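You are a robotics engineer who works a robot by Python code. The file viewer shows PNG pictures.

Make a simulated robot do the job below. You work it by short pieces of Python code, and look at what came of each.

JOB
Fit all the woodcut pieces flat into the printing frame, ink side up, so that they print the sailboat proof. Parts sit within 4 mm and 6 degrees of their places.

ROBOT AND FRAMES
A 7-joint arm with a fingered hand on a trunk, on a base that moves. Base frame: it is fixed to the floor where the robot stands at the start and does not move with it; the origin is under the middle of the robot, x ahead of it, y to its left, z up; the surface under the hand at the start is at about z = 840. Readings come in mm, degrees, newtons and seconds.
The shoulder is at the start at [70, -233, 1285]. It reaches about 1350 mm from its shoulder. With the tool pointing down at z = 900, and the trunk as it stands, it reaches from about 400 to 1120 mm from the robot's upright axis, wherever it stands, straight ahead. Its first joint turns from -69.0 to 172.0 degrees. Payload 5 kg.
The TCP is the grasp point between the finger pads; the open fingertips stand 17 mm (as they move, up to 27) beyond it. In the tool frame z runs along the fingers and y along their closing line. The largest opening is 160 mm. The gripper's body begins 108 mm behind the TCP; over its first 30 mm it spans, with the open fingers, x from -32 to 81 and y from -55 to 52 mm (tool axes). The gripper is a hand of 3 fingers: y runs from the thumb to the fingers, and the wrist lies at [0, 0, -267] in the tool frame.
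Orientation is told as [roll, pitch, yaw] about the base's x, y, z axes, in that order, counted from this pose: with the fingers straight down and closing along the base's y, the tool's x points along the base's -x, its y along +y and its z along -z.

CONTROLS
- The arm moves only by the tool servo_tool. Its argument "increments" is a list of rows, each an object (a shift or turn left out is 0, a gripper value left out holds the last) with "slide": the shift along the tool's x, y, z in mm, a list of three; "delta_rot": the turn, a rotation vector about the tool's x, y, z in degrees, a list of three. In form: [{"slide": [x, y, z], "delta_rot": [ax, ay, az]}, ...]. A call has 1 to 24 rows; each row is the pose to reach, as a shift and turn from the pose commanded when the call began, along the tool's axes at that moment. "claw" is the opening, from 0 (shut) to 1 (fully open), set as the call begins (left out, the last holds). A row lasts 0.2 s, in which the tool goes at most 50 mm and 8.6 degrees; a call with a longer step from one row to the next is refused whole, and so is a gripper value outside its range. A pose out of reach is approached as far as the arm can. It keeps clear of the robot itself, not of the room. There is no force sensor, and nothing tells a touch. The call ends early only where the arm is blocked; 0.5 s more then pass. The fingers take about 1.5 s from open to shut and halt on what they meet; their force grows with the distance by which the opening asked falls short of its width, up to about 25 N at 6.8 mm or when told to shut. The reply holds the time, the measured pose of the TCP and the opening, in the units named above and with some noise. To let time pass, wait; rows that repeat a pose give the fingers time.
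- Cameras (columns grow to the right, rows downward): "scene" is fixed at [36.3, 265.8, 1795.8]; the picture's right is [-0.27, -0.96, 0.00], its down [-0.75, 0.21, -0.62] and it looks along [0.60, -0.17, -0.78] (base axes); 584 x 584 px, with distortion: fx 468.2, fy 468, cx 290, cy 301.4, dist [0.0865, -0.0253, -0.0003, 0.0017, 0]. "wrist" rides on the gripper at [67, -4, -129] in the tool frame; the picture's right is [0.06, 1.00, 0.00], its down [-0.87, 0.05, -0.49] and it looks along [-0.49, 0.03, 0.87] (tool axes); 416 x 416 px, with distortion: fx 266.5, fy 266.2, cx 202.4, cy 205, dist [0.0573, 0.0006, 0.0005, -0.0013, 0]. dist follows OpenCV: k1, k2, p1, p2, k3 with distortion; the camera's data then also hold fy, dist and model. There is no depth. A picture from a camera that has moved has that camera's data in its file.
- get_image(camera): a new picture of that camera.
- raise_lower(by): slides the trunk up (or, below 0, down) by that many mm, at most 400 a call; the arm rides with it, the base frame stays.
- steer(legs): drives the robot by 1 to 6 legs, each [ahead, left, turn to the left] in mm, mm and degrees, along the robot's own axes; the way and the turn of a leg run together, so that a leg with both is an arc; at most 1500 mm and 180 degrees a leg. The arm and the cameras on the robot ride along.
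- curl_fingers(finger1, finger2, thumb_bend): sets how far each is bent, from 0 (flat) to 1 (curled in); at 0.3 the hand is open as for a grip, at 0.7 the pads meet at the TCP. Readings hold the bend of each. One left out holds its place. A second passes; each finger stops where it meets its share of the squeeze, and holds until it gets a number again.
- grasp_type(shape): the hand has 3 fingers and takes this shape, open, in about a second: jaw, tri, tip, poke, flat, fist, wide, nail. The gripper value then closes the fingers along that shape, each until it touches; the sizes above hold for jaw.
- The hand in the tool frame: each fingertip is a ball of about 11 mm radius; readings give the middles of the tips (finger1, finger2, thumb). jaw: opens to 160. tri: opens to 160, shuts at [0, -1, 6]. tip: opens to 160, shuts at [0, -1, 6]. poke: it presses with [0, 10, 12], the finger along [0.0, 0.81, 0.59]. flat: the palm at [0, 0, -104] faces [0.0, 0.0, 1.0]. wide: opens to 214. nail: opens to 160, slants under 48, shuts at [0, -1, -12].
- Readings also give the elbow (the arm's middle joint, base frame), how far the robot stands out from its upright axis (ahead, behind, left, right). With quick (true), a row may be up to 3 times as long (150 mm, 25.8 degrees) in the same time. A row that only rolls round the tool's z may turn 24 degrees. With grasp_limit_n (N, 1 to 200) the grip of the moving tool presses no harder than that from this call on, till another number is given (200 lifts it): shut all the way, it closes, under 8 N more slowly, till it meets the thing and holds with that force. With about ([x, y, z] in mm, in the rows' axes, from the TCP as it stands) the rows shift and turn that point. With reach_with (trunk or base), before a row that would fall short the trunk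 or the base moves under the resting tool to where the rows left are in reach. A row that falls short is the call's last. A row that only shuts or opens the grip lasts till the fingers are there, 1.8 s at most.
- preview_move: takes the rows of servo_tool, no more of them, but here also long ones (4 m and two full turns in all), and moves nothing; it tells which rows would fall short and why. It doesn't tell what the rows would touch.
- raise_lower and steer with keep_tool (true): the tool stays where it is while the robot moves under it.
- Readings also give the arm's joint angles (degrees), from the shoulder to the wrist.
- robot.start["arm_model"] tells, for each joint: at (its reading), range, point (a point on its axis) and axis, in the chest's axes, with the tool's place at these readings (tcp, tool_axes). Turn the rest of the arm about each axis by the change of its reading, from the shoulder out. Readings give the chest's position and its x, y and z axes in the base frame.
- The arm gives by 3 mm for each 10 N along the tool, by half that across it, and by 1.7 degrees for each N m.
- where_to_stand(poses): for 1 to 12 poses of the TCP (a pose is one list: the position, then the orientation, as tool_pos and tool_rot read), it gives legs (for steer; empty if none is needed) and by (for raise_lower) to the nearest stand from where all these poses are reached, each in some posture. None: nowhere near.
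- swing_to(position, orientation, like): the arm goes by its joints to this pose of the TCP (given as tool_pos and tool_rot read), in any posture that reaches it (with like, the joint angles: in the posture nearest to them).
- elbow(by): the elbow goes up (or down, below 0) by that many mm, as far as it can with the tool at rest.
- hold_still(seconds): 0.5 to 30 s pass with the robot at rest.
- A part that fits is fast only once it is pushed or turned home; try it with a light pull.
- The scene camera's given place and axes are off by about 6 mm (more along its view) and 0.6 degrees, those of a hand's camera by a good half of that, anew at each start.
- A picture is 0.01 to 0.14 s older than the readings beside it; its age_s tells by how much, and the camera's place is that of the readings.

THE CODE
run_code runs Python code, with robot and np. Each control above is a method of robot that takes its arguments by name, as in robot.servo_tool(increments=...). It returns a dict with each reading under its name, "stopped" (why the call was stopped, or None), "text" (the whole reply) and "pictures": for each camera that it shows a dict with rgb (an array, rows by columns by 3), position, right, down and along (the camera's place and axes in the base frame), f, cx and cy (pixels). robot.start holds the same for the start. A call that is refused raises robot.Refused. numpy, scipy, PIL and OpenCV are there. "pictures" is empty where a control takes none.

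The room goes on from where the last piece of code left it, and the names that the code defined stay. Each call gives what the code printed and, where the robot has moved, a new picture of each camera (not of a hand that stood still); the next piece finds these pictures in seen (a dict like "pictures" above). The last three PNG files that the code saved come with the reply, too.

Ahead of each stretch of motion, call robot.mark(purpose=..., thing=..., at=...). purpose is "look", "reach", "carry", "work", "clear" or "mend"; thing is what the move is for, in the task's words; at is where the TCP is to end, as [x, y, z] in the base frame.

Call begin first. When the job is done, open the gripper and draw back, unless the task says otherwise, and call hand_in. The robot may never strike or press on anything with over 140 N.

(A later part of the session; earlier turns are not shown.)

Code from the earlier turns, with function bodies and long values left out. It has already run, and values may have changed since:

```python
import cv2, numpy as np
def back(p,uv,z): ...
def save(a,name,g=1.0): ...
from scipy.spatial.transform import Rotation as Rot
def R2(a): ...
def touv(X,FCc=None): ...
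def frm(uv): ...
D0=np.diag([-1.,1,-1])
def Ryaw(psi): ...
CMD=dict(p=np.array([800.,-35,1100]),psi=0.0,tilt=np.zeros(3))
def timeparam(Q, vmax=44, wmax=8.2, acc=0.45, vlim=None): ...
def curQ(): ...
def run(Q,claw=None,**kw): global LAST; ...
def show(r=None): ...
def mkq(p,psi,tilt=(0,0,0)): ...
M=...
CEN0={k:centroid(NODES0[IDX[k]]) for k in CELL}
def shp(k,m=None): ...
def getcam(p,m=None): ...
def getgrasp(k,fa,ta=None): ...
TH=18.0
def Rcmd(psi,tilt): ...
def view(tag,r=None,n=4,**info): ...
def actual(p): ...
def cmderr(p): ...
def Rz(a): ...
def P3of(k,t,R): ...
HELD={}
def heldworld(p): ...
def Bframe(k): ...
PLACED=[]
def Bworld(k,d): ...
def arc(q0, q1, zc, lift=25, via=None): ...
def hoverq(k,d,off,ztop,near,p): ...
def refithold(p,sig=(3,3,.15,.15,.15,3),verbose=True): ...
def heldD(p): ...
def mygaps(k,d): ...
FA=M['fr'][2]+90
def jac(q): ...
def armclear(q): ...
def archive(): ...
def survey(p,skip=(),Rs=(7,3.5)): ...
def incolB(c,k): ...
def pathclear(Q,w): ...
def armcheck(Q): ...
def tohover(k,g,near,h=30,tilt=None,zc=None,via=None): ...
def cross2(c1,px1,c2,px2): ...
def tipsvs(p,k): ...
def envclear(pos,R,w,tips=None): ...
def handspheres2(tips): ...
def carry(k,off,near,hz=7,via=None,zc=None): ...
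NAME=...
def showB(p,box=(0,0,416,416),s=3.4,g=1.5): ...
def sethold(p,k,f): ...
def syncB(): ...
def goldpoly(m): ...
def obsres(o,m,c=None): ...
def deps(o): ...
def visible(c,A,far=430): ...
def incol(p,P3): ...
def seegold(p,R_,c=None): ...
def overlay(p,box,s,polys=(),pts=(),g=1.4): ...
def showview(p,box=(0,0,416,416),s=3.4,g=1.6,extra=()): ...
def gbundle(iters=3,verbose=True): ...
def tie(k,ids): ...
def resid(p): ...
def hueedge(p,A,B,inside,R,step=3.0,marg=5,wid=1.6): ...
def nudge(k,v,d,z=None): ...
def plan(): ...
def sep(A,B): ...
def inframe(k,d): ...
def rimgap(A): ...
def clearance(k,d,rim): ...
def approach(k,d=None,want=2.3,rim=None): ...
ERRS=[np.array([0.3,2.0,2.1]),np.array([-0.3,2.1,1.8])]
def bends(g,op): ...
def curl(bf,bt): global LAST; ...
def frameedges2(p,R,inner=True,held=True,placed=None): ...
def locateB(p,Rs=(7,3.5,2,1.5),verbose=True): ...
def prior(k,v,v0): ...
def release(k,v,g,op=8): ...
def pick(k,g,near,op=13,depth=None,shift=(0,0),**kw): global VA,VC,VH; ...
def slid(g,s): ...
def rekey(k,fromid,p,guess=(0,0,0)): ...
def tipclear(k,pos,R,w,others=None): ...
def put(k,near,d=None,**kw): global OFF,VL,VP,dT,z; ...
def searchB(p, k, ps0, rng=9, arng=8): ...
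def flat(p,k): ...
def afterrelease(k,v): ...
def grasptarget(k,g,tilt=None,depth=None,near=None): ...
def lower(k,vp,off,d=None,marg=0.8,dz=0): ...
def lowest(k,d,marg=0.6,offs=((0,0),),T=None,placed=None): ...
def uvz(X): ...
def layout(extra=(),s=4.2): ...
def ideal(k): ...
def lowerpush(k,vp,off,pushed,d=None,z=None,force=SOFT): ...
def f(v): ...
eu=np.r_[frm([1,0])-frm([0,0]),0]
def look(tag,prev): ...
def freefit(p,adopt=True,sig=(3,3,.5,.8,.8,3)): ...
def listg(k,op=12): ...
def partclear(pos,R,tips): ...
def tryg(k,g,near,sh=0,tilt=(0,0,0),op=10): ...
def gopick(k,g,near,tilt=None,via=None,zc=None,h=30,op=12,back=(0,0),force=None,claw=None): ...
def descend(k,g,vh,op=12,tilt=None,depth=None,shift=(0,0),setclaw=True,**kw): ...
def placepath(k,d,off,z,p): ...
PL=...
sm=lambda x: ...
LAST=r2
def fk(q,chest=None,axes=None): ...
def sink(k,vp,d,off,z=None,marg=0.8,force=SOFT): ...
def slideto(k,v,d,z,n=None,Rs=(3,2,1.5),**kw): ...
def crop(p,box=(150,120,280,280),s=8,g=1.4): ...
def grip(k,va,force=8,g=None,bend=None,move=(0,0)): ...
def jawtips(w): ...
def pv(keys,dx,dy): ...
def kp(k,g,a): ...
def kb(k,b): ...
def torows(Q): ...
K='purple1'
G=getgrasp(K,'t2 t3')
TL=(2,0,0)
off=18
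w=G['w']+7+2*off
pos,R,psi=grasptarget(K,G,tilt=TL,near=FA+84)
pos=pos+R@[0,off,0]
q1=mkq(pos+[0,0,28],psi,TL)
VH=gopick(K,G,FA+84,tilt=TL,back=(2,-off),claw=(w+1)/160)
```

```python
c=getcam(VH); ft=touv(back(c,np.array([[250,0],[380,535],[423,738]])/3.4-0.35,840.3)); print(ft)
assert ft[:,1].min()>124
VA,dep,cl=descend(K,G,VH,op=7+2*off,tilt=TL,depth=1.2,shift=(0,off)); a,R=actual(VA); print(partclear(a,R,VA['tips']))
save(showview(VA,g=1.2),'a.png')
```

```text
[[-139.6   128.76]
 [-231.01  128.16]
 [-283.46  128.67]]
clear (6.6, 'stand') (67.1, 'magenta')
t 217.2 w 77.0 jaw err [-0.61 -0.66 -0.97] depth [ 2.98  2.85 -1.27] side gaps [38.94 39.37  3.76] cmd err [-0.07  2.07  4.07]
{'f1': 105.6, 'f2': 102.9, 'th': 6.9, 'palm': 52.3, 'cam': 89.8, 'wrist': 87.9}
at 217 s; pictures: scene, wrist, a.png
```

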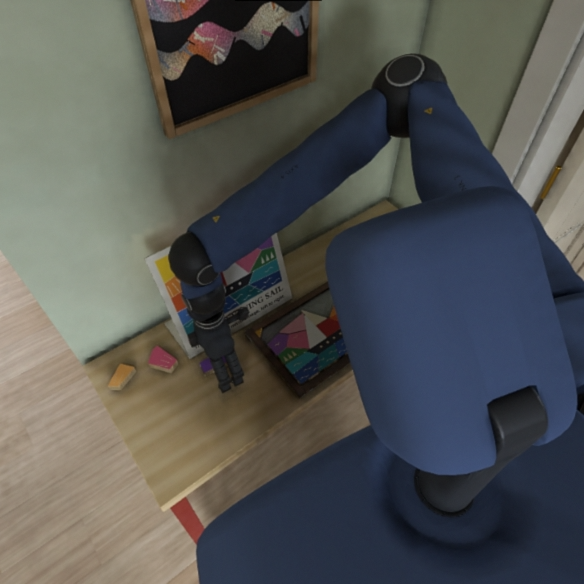

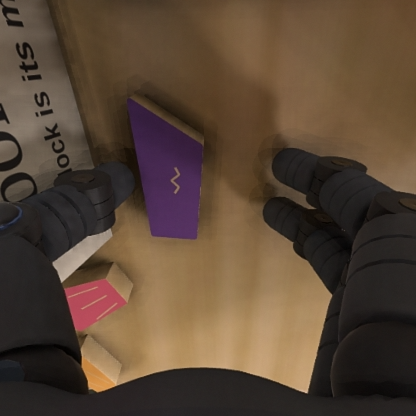

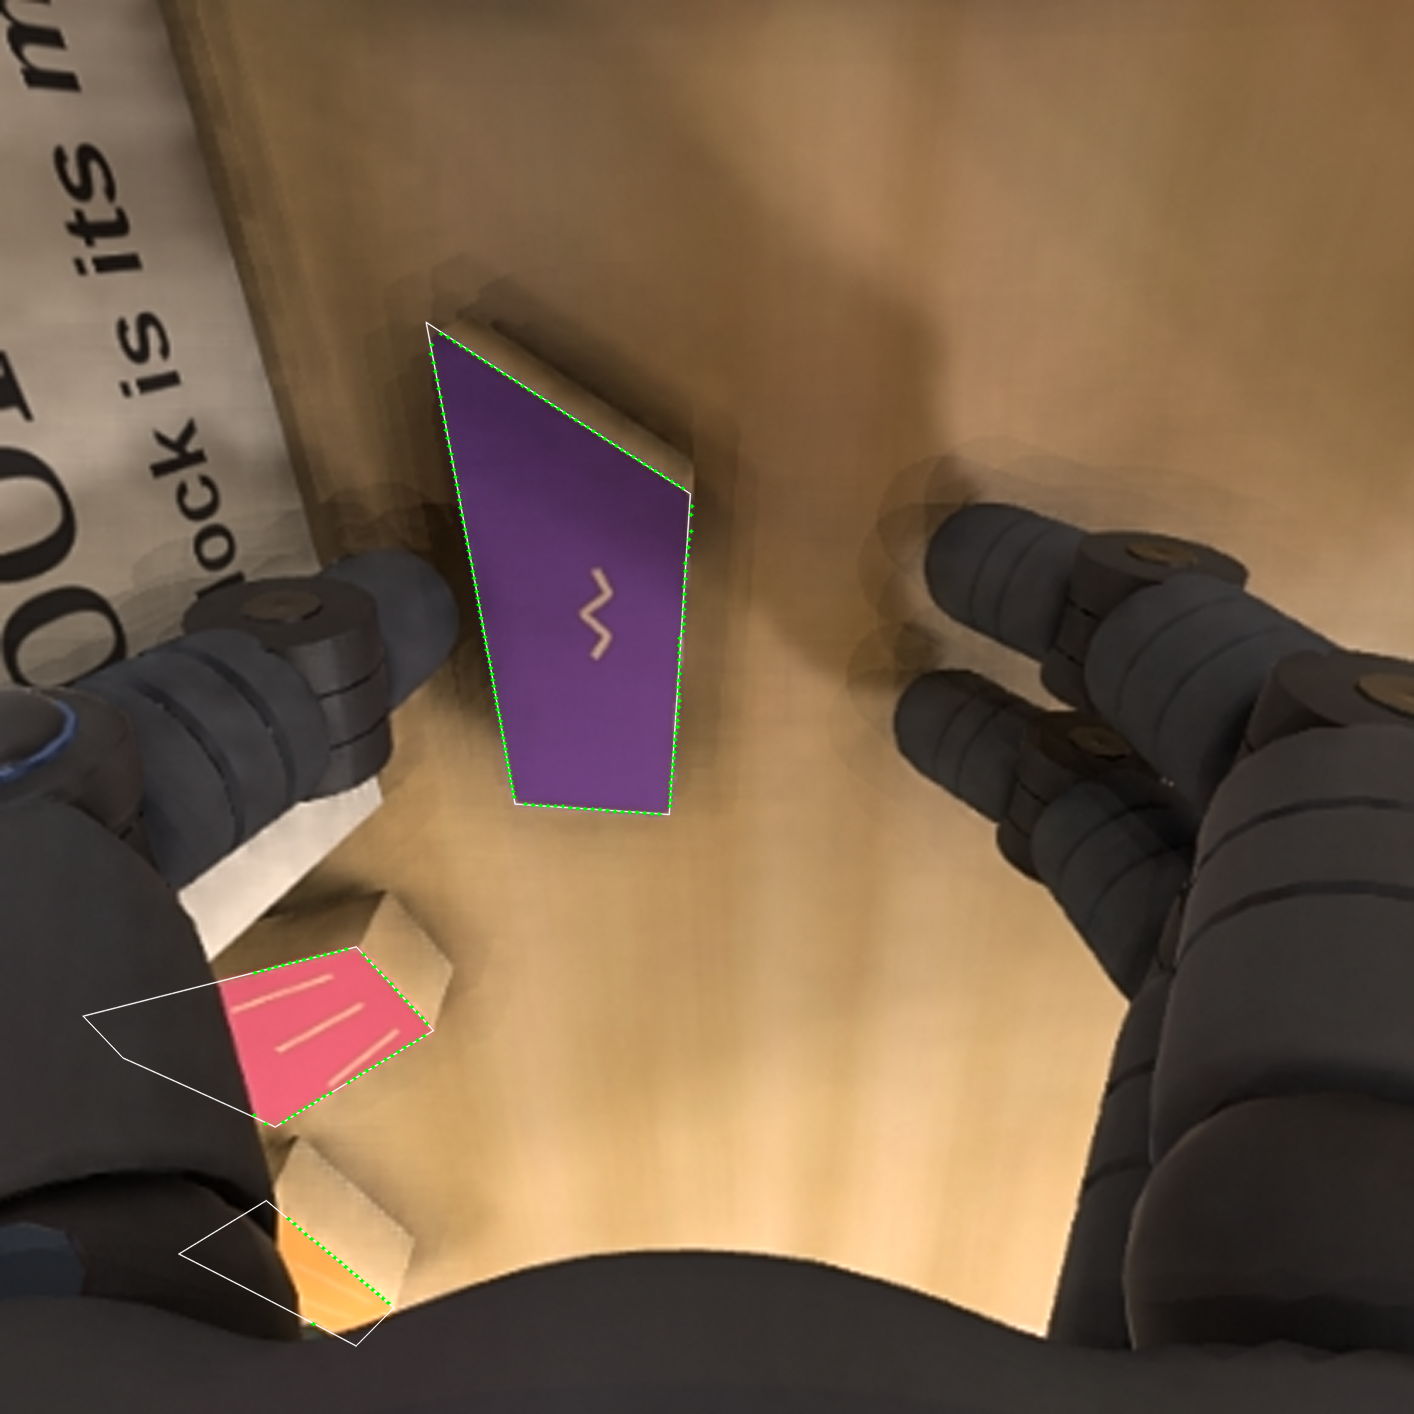

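```python
VC=grip(K,VA,force=8,move=(0,18)); freefit(VC,adopt=False); save(showview(VC,extra=[P3of(K,*heldworld(VC))],g=1.2),'a.png')
```

```text
w 28.7 [[14.9, 26.3, 6.0], [-14.8, 24.6, 7.1], [0.4, -26.5, 5.6]] piece moved [ 0.63  0.25  0.13  0.01 -0.06 -2.73] cnt [19 40 35  0] res 0.08 tips in piece [[-15.9, 28.2, -1.8], [13.8, 27.9, -1.6], [1.0, -23.8, 0.9]] ['magenta']
free fit [-0.06 -0.02  0.42  0.5  -1.47 -0.12] +- [0.1  0.16 0.48 1.17 1.71 0.15] res 0.06 [19 40 35  0]
at 219 s; pictures: scene, wrist, a.png
```

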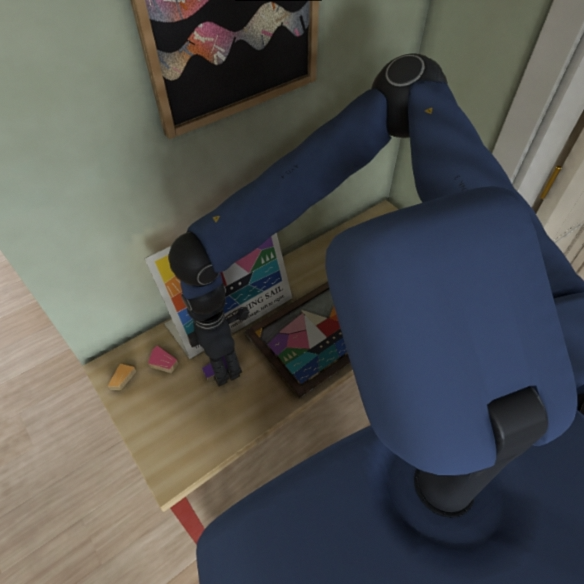

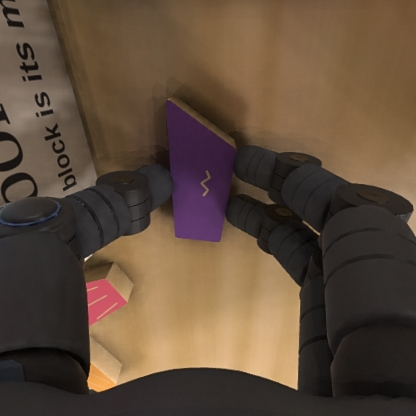

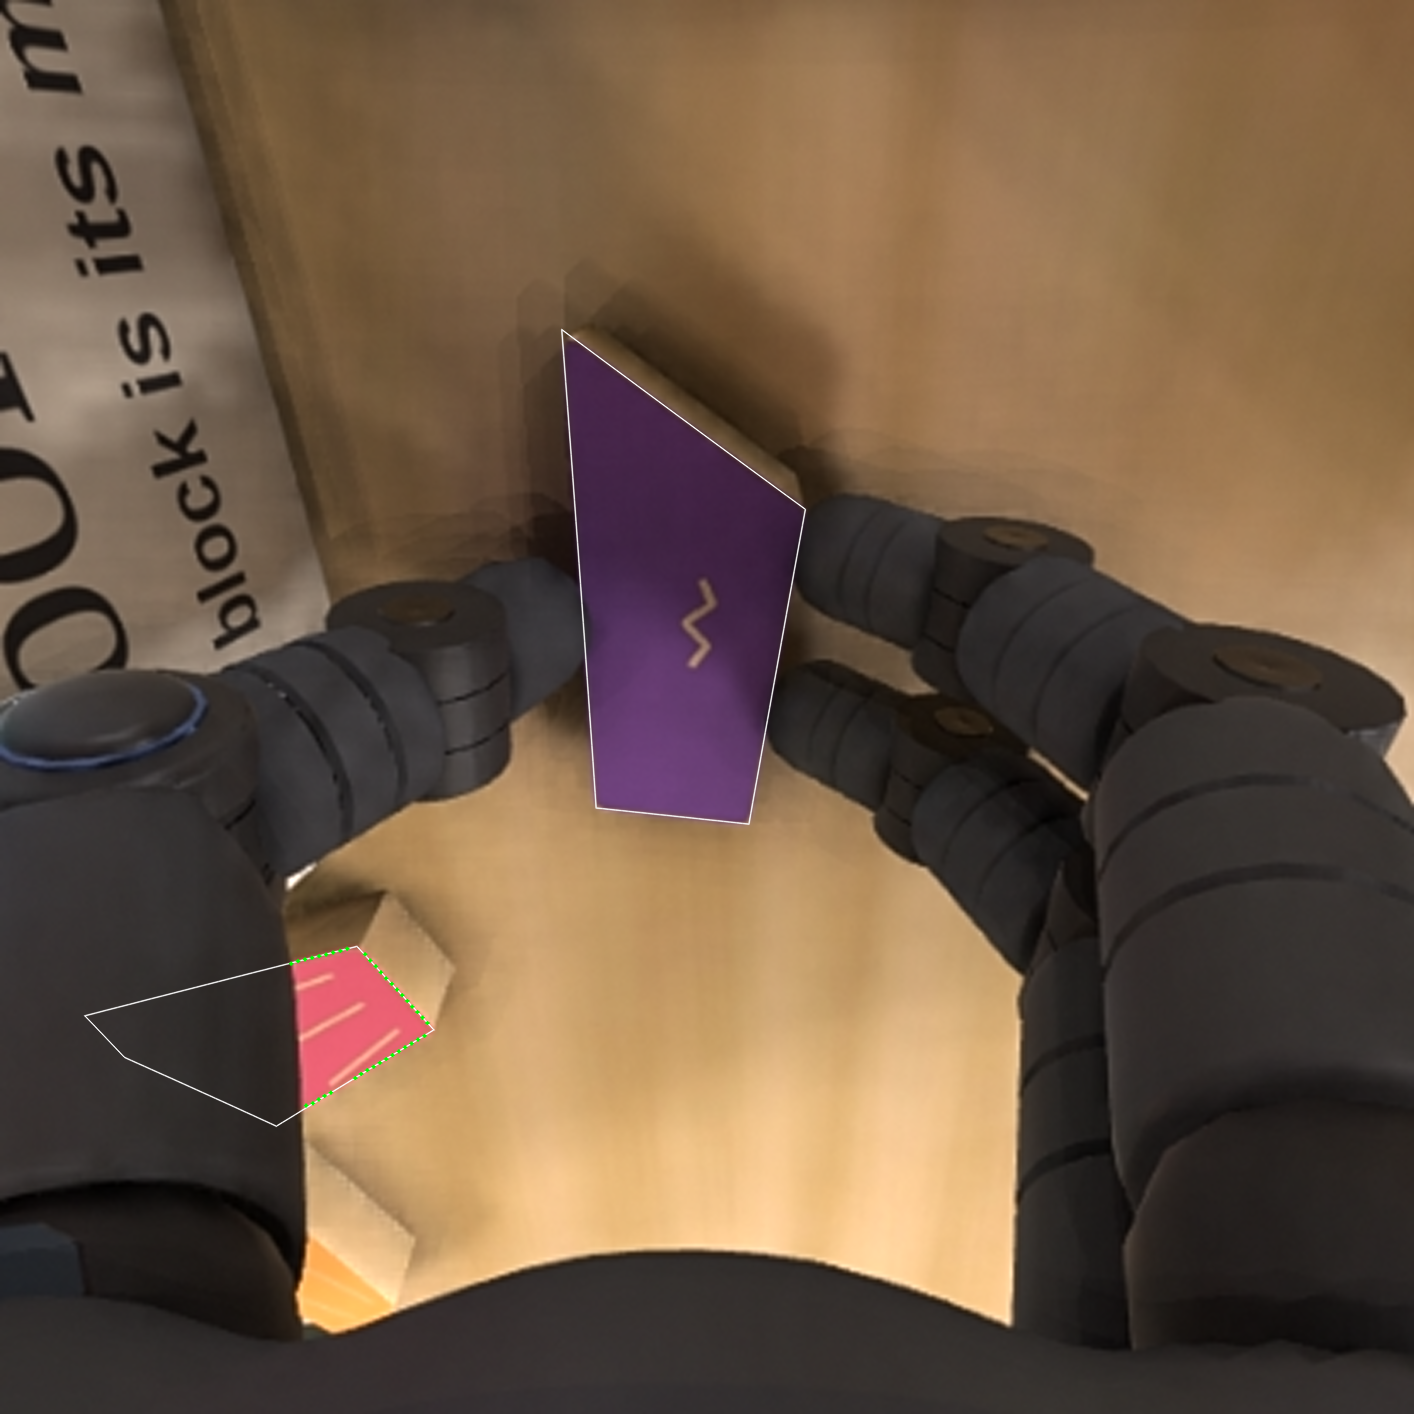

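```python
BETA=0.0
def toolfor(ps,ztop):
    R=Rot.from_rotvec(np.radians(BETA)*eu).as_matrix()@Rz(ps[2])@HELD['R'].T; return np.r_[ps[:2],ztop]-R@HELD['t'],R
def qfor(k,d,ztop,near,err):
    pos,R=toolfor(Bworld(k,np.array(d,float)),ztop); x=R@D0; psi=np.degrees(np.arctan2(x[1,0]-x[0,1],x[0,0]+x[1,1])); psi=(psi-near+180)%360-180+near
    return np.r_[pos-err,psi,np.degrees(Rot.from_matrix(Ryaw(psi).T@R).as_rotvec())],pos
def turnpath(q0,q1,zc,via=(0,0),n=24,a=0.12,b=0.85):
    w=np.minimum(1,np.minimum(np.arange(1,n+1),np.arange(n,0,-1))*0.42); s=np.cumsum(w)/w.sum()
    t=np.arange(1,n+1)/n; h=sm((t-a)/(b-a)); Q=q0+h[:,None]*(q1-q0); Q[:,3]=q0[3]+s*(q1[3]-q0[3]); Q[:,:2]+=(4*h*(1-h))[:,None]*np.asarray(via)
    up=np.sin(np.clip(t/0.22,0,1)*np.pi/2); dn=np.sin(np.clip((1-t)/0.25,0,1)*np.pi/2)
    Q[:,2]=np.where(t<0.5,q0[2]+(zc-q0[2])*up,q1[2]+(zc-q1[2])*dn); return Q
dG=np.array([-0.5,-1.8,0.0]); OFF=np.array([-4.5,6.3]); print(clearance(K,dG+np.r_[OFF,0],False),mygaps(K,dG))
BETA=4.0; q1,pos=qfor(K,dG+np.r_[OFF,0],M['zb'][0]+TH+8,FA-87,np.mean(ERRS[-5:],0))
Q=turnpath(curQ(),q1,q1[2]+14,via=R2(FA-90)@[0,-30]); print(q1,np.abs(np.diff(Q[:,3])).max())
print([envclear(q[:3]+np.mean(ERRS[-5:],0),Rcmd(q[3],q[4:]),0,HELD['tips'])[0] for q in Q])
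print(np.array([uvz(np.c_[shp(K),-TH*np.ones(4)]@(Rcmd(q[3],q[4:])@HELD['R']).T+q[:3]+Rcmd(q[3],q[4:])@HELD['t'])[:,1:].T for q in Q]).round(0)[[0,1,2,3,5,8,12,16,20,23]].tolist())
tx=robot.preview_move(increments=torows(Q))['text']; print(tx)
```

```text
3.6401201879557963 [('cream', [-0.6, -0.9]), ('rim', [3.0, 3.0]), ('lpink', [-2.7, -1.3])]
[698.85 111.14 892.65 -65.1   -2.09  -0.47  -0.  ] 7.591048575640087
[19.5, 24.9, 30.7, 37.5, 45.2, 53.7, 63.2, 73.1, 81.5, 84.8, 82.0, 77.6, 71.9, 65.1, 55.9, 45.6, 34.8, 25.4, 18.1, 13.2, 11.0, 9.8, 9.2, 8.6]
[[[53.0, 40.0, 73.0, 82.0], [4.0, 4.0, 4.0, 4.0]], [[58.0, 38.0, 68.0, 85.0], [16.0, 16.0, 17.0, 17.0]], [[63.0, 36.0, 61.0, 89.0], [27.0, 27.0, 27.0, 27.0]], [[67.0, 33.0, 53.0, 92.0], [34.0, 34.0, 34.0, 34.0]], [[71.0, 24.0, 33.0, 90.0], [38.0, 38.0, 38.0, 38.0]], [[72.0, 13.0, 5.0, 82.0], [38.0, 38.0, 37.0, 37.0]], [[84.0, 23.0, -6.0, 78.0], [38.0, 38.0, 37.0, 37.0]], [[106.0, 60.0, 18.0, 87.0], [39.0, 39.0, 36.0, 37.0]], [[107.0, 89.0, 45.0, 79.0], [35.0, 35.0, 32.0, 33.0]], [[97.0, 97.0, 58.0, 67.0], [25.0, 25.0, 22.0, 23.0]]]
every row is in reach
fingertips at the last pose, as now bent (base frame): [[715.0, 137.0, 889.0], [726.0, 109.0, 889.0], [673.0, 101.0, 889.0]]
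at 219 s; pictures: scene, wrist
```

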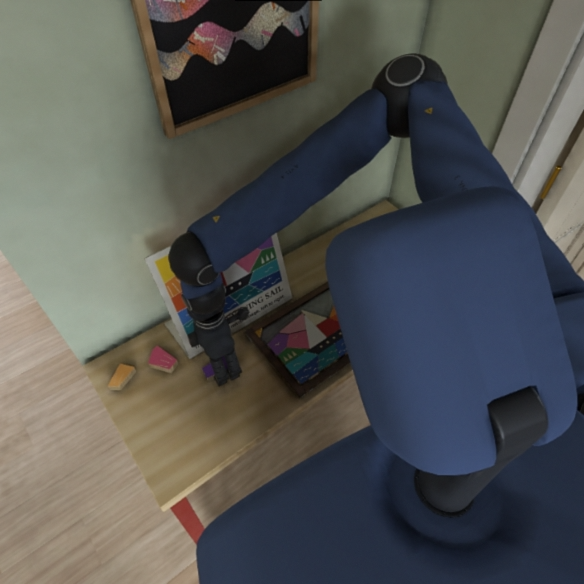

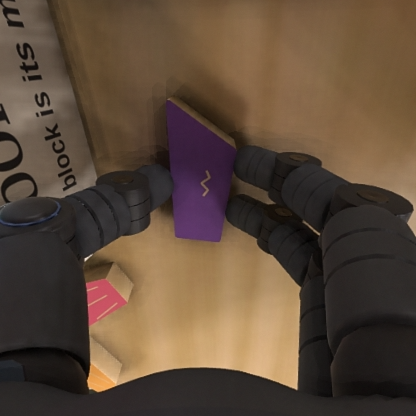

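```python
robot.mark(purpose='carry',thing=NAME[K],at=(pos-[0,0,12]).tolist())
r=run(Q,grasp_limit_n=6); show()
VP=view('hover '+K); refithold(VP); locateB(VP); refithold(VP,verbose=False); freefit(VP); print('held',heldD(VP),'cmd err',cmderr(VP)[0]); a,R=actual(VP); print(partclear(a,R,HELD['tips']))
save(showB(VP,g=1.3),'b.png'); print({k:Bframe(k).round(1).tolist() for k in PLACED})
```

```text
t 224.7 pos [698.1, 110.5, 894.7] err [-0.75 -0.64  2.05] [-0.11  0.16 -0.3 ] w 28.8 tips [[14.9, 26.3, 7.0], [-15.7, 24.8, 5.3], [-0.4, -25.8, 4.9]] 
  q [103.0, 23.4, -110.4, 117.5, -71.0, 1.4, 158.1] elbow uv [ 318.8  -115.44] 1393.1 chest [65.9, 127.1, 1285.9]
in hand: change [ 0.52  0.15  0.35 -0.27 -0.12  0.15] cnt [20 40 49 19] res 0.22
view corr [-0.03 -0.53  1.07 -0.01  0.03 -0.22] sd [0.08 0.08 0.16] seen 9 moved {'hull': [-0.1, 0.0, -0.7], 'green': [0.2, 0.5, -0.0], 'cream': [0.2, -0.4, -0.0], 'purple2': [0.0, 0.3, -0.4], 'lpink': [-0.1, 0.1, 0.6]} res 0.14
free fit [-0.14  0.17  0.49  0.18 -0.2   0.01] +- [0.09 0.11 0.39 0.46 0.76 0.11] res 0.11 [20 40 49 19]
tips in piece [[-15.6, 27.8, -2.6], [14.1, 27.3, -2.6], [1.1, -24.3, 0.1]]
held (array([-5.15,  6.01, -0.16]), np.float64(26.966847827327), np.float64(4.300800230901675)) cmd err [-0.97  1.95  2.68]
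{'f1': 8.7, 'f2': 7.8, 'th': 74.3, 'palm': 46.7, 'cam': 87.5, 'wrist': 82.5}
{'navy': [-0.7, -0.1, -0.8], 'teal3': [-0.8, -0.6, -0.8], 'teal2': [-1.1, 0.2, 1.0], 'blue': [-0.8, 1.0, 0.5], 'teal1': [-0.2, -0.9, 0.2], 'hull': [-1.8, -0.1, 0.9], 'lblue': [-0.3, -0.7, 0.8], 'white': [-1.7, -1.3, 0.1], 'green': [0.0, 0.1, -0.2], 'pink': [-0.3, -0.7, 0.0], 'red': [-2.5, 0.4, 0.4], 'cream': [-2.3, 0.7, -1.1], 'redor': [-0.9, -0.7, 0.7], 'orange': [-0.4, -1.5, 0.9], 'purple2': [-0.3, -1.0, -0.9], 'lpink': [0.6, 1.1, 1.5]}
at 225 s; pictures: scene, wrist, b.png
```

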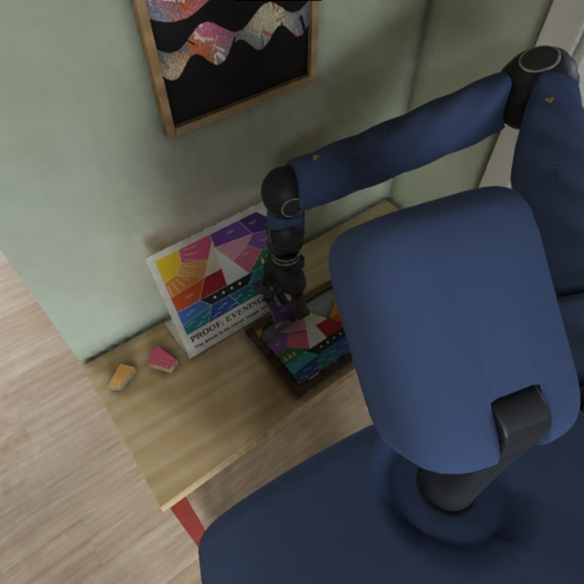

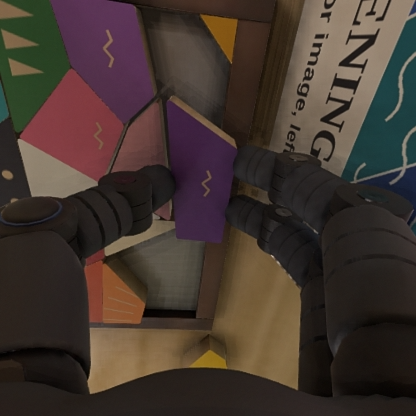

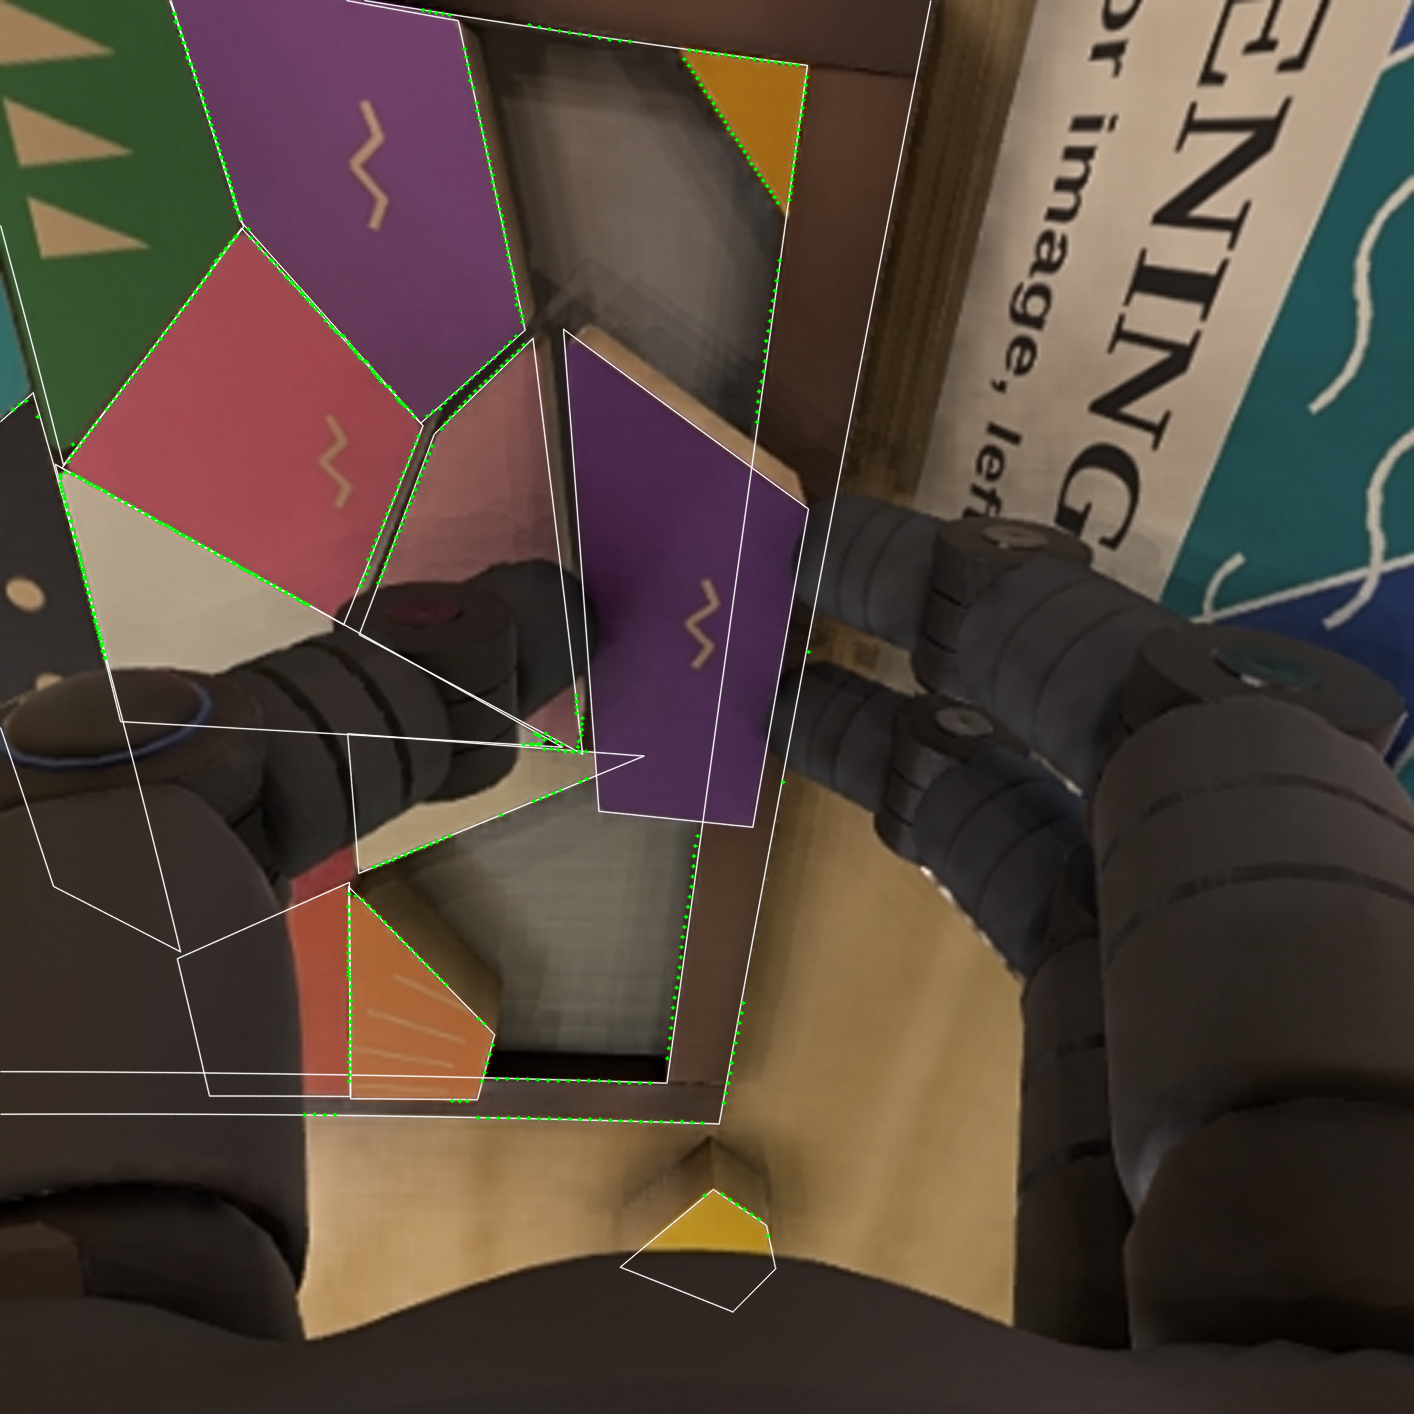

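```python
OFF=np.array([-4.0,4.6]); z0,why=lowest(K,dG,0.7,offs=((0,0),tuple(OFF))); print(z0-M['zb'][0],why)
BETA=4.0; VS,z=sink(K,VP,dG,OFF,z=z0+1.7,force=5); a,R=actual(VS); print(partclear(a,R,HELD['tips'])); freefit(VS,adopt=False); save(showB(VS,g=1.3),'b.png')
def corners(p):
    t,R=heldworld(p); s=shp(HELD['k']); return uvz(np.c_[s,-TH*np.ones(len(s))]@R.T+t).round(1).tolist()
print(corners(VS))
```

```text
14.232778615361553 lpink
in hand: change [-0.02 -0.05 -0.03  0.03  0.01  0.09] cnt [20 39 48 19] res 0.10
view corr [ 0.51  0.15  0.07  0.08  0.04 -0.12] sd [0.07 0.07 0.15] seen 9 moved {} res 0.12
t 225.9 w 29.0 held (array([-5.09,  2.84, -0.06]), np.float64(16.470523813545924), np.float64(3.6649921211738468)) [('cream', [4.4, 4.2]), ('rim', [-1.6, -1.6]), ('lpink', [2.1, 3.9])] cmd err [-1.42  2.51  3.17]
{'f1': 7.6, 'f2': 6.7, 'th': 74.2, 'palm': 45.1, 'cam': 86.1, 'wrist': 80.5}
free fit [ 0.01 -0.01 -0.04  0.02 -0.07  0.  ] +- [0.09 0.12 0.4  0.47 0.78 0.12] res 0.11 [20 39 48 19]
[[-0.7, 93.6, 17.7], [-62.9, 93.6, 17.8], [-84.6, 54.7, 15.3], [-0.6, 64.4, 15.8]]
at 226 s; pictures: scene, wrist, b.png
```

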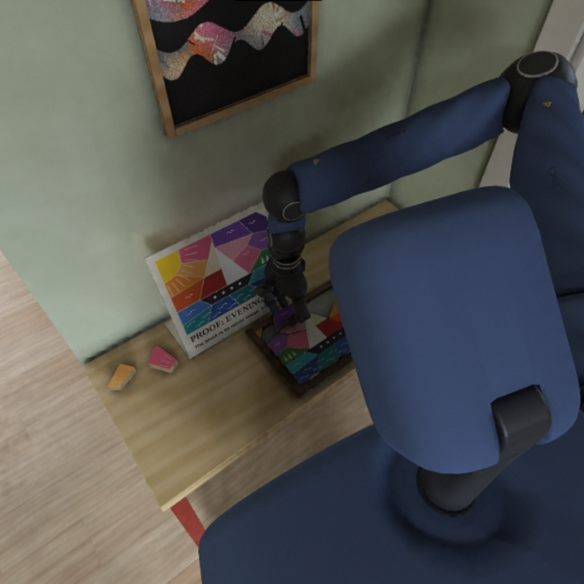

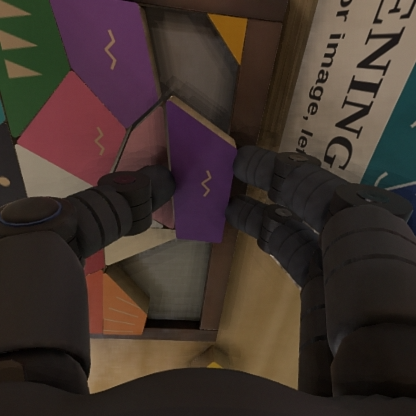

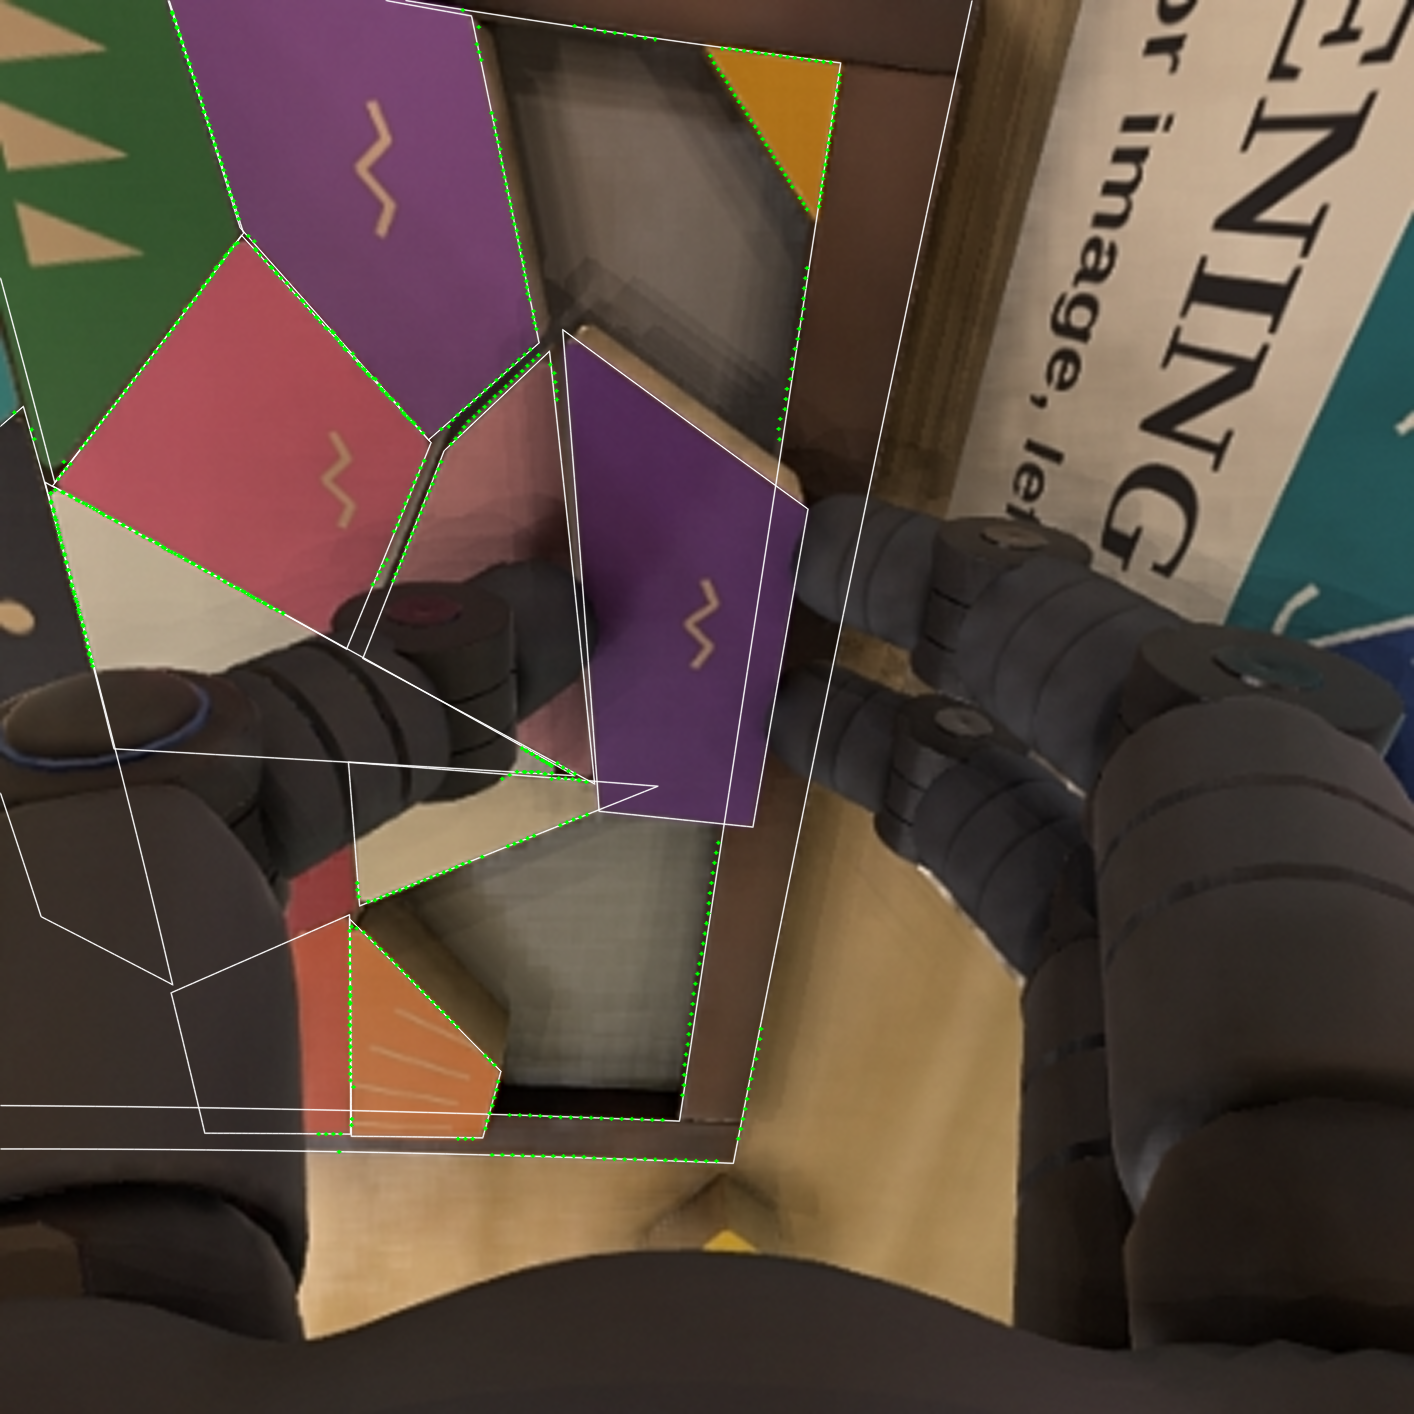

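```python
import inspect
for n in PLACED: print(n,Bframe(n).round(1))
print(mygaps(K,np.array([-0.5,-1.8,0])))
print(corners(VS))
save(VS['rgb'],'vs.png')
```

```text
navy [-0.7 -0.1 -0.8]
teal3 [-0.8 -0.6 -0.8]
teal2 [-1.1  0.2  1. ]
blue [-0.8  1.   0.5]
teal1 [-0.2 -0.9  0.2]
hull [-2.  -0.3  0.5]
lblue [-0.3 -0.7  0.8]
white [-1.7 -1.3  0.2]
green [-0.   0.1 -0.1]
pink [-0.3 -0.7  0. ]
red [-2.5  0.4  0.4]
cream [-2.2  0.4 -1. ]
redor [-0.8 -0.9  0.9]
orange [-0.5 -1.5  1. ]
purple2 [-0.2 -0.9 -1. ]
lpink [0.5 1.2 1.2]
[('cream', [-0.1, -0.4]), ('rim', [3.0, 3.0]), ('lpink', [-3.0, -1.3])]
[[-0.7, 93.6, 17.7], [-62.9, 93.6, 17.8], [-84.6, 54.7, 15.3], [-0.6, 64.4, 15.8]]
at 226 s; pictures: vs.png
```

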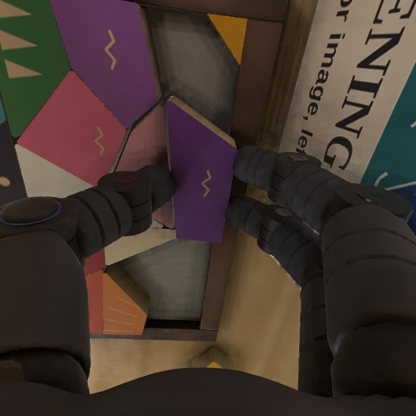

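```python
M['B_lpink']=Bworld('lpink',np.array([-0.5,-1.0,0.]))
M['B_cream']=Bworld('cream',np.array([-1.5,0.3,-0.5]))
BETA=1.5
q,pos=hoverq(K,np.array([-0.3,-2.5,0.]),[0,0],M['zb'][0]+14.8,CMD['psi'],VS); print(q-curQ())
VL=slideto(K,VS,[-0.3,-2.5,0],M['zb'][0]+14.8,Rs=(4,2.5,1.5))
print(corners(VL))
for n in ['lpink','cream','purple2','pink','red','redor']: print(n,Bframe(n).round(1))
save(showB(VL,(60,0,330,360),3.4),'a.png')
```

```text
[-2.98 -6.38 -1.75  0.05  2.17  0.01  0.  ]
in hand: change [0.12 0.14 0.02 0.01 0.01 0.1 ] cnt [19 40 46 19] res 0.11
view corr [ 0.82 -0.44 -0.07  0.   -0.03 -0.16] sd [0.08 0.08 0.14] seen 10 moved {'hull': [-0.2, 0.5, -0.3], 'cream': [-0.1, -0.3, -1.1], 'lpink': [-0.4, -0.2, 0.2]} res 0.13
t 227.1 w 29.0 held (array([ 0.06, -2.33,  0.06]), np.float64(14.348724551196256), np.float64(1.6788983483133173)) [('cream', [0.6, 0.2]), ('rim', [3.5, 3.6]), ('lpink', [-0.3, -0.1])] cmd err [-1.27  2.11  2.68]
free fit [-0.01  0.07  0.3   0.15  0.44 -0.07] +- [0.09 0.12 0.39 0.45 0.77 0.12] res 0.10 [19 40 46 19]
[[4.5, 87.9, 15.1], [-57.7, 87.8, 14.8], [-79.3, 48.8, 13.6], [4.7, 58.6, 14.2]]
lpink [-0.5 -1.4  0.2]
cream [-1.3  0.1 -1.6]
purple2 [-0.  -0.8 -1.2]
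pink [-0.3 -0.7 -0.1]
red [-2.5  0.4  0.4]
redor [-0.8 -0.9  0.7]
at 227 s; pictures: scene, wrist, a.png
```

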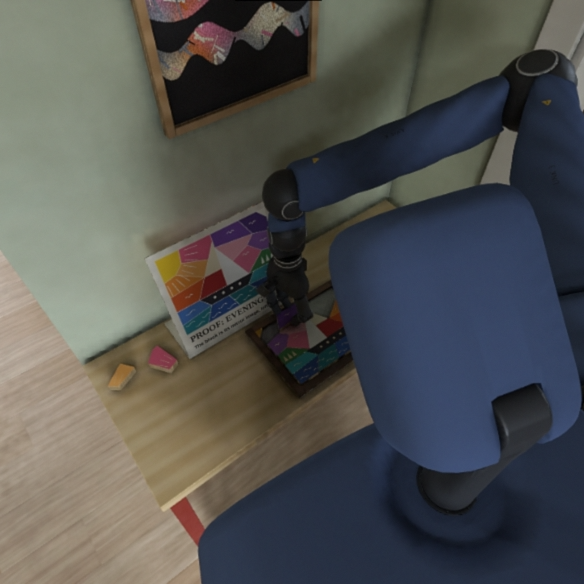

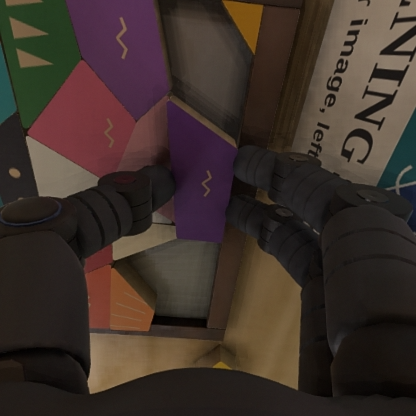

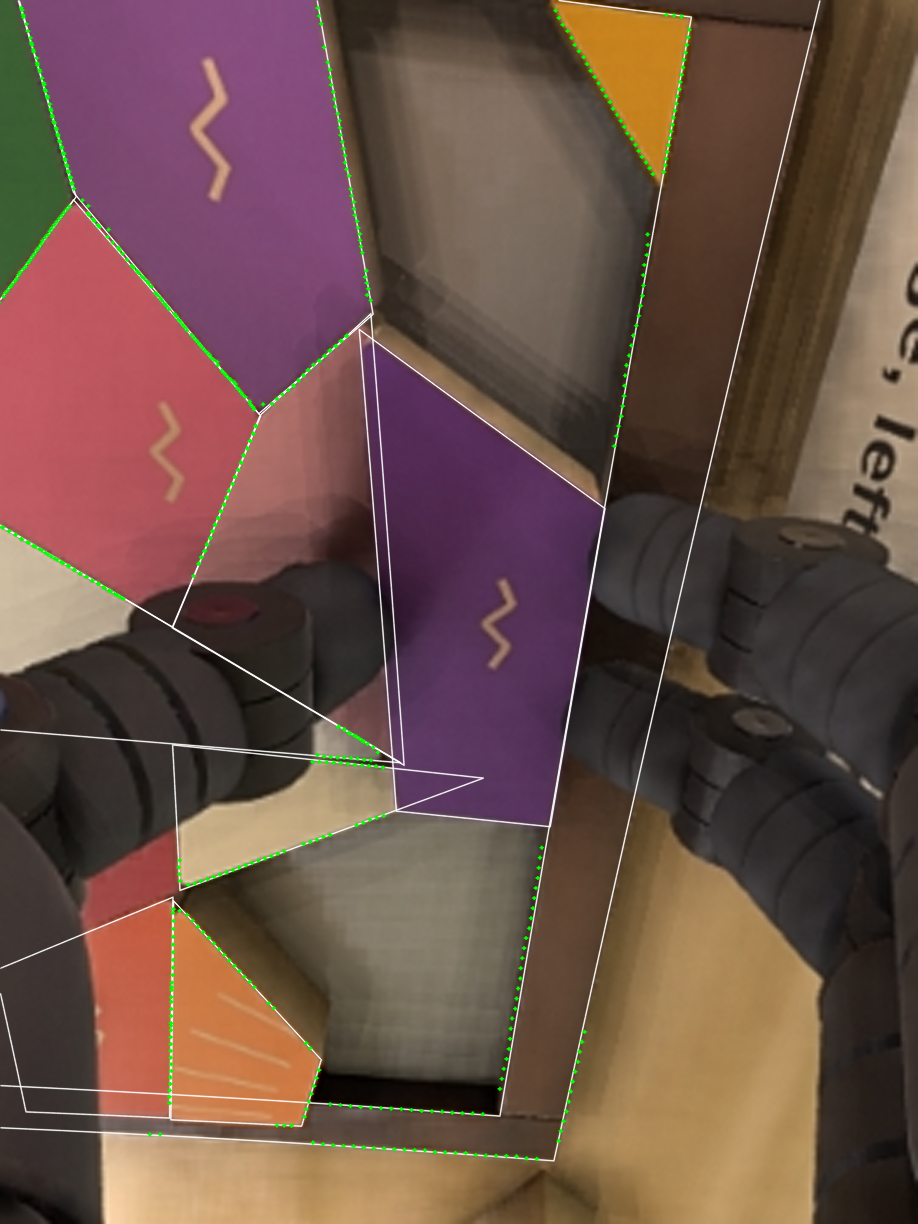

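```python
VR=release(K,VL,G)
BETA=0.0
print(LAST['t'],LAST['grip_width'])
save(showB(VR,(60,0,330,360),3.4),'a.png')
```

```text
view corr [ 0.75 -0.48 -0.22 -0.03 -0.05 -0.19] sd [0.08 0.08 0.13] seen 12 moved {'green': [0.0, 0.0, -0.4], 'red': [0.2, -0.4, -0.1], 'cream': [0.0, 0.1, -0.4]} res 0.14
purple1 flatness: dz 5.8+-0.4 tilt [2.37 4.28] +- [0.51 0.99] [41 36 53 18] res 0.16
purple1 lies at [-1.06 -1.19  1.14] shift on release [-1.12  1.14  1.09] [('cream', [2.0, 1.2]), ('rim', [1.7, 2.9]), ('lpink', [1.8, 0.2])]
228.2 41.5
at 228 s; pictures: scene, wrist, a.png
```

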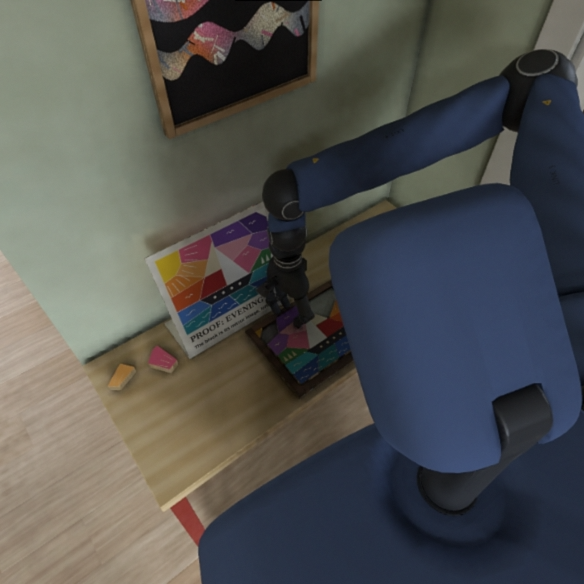

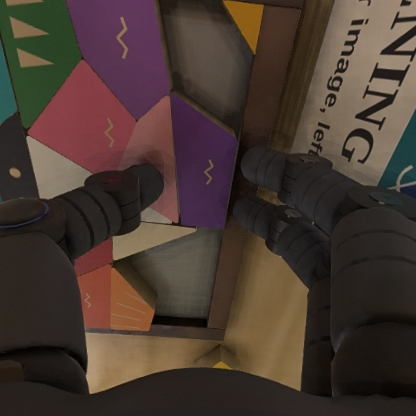

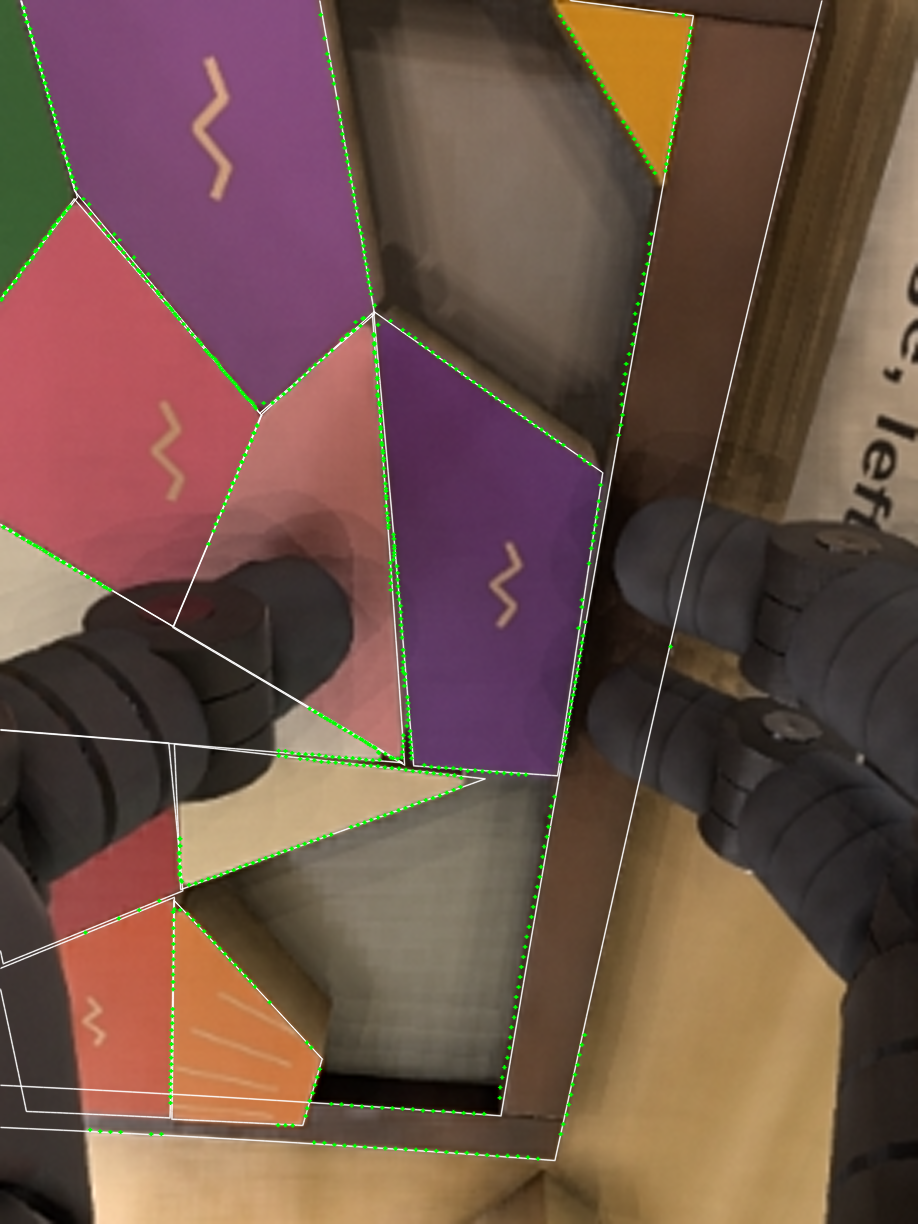

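```python
flat(VR,'purple1'); flat(VR,'lpink'); flat(VR,'purple2'); flat(VR,'pink')
from PIL import Image
im=np.asarray(VR['rgb']).astype(float)
im=(255*(im/255)**0.7).clip(0,255).astype(np.uint8)
Image.fromarray(im[60:270,130:290]).resize((160*6,210*6),Image.BICUBIC).save('z.png')
```

```text
purple1 flatness: dz 5.8+-0.4 tilt [2.37 4.28] +- [0.51 0.99] [41 36 53 18] res 0.16
lpink flatness: dz -0.7+-0.9 tilt [-0.75 -0.28] +- [1.81 1.42] [43 13 10 15] res 0.10
purple2 flatness: dz -1.4+-1.4 tilt [-4.89 -0.41] +- [1.92 2.12] [37  0 28 39 19] res 0.14
pink flatness: dz 0.2+-0.4 tilt [-0.87 -0.51] +- [0.33 0.57] [20 38 44 36] res 0.07
at 228 s; pictures: z.png
```

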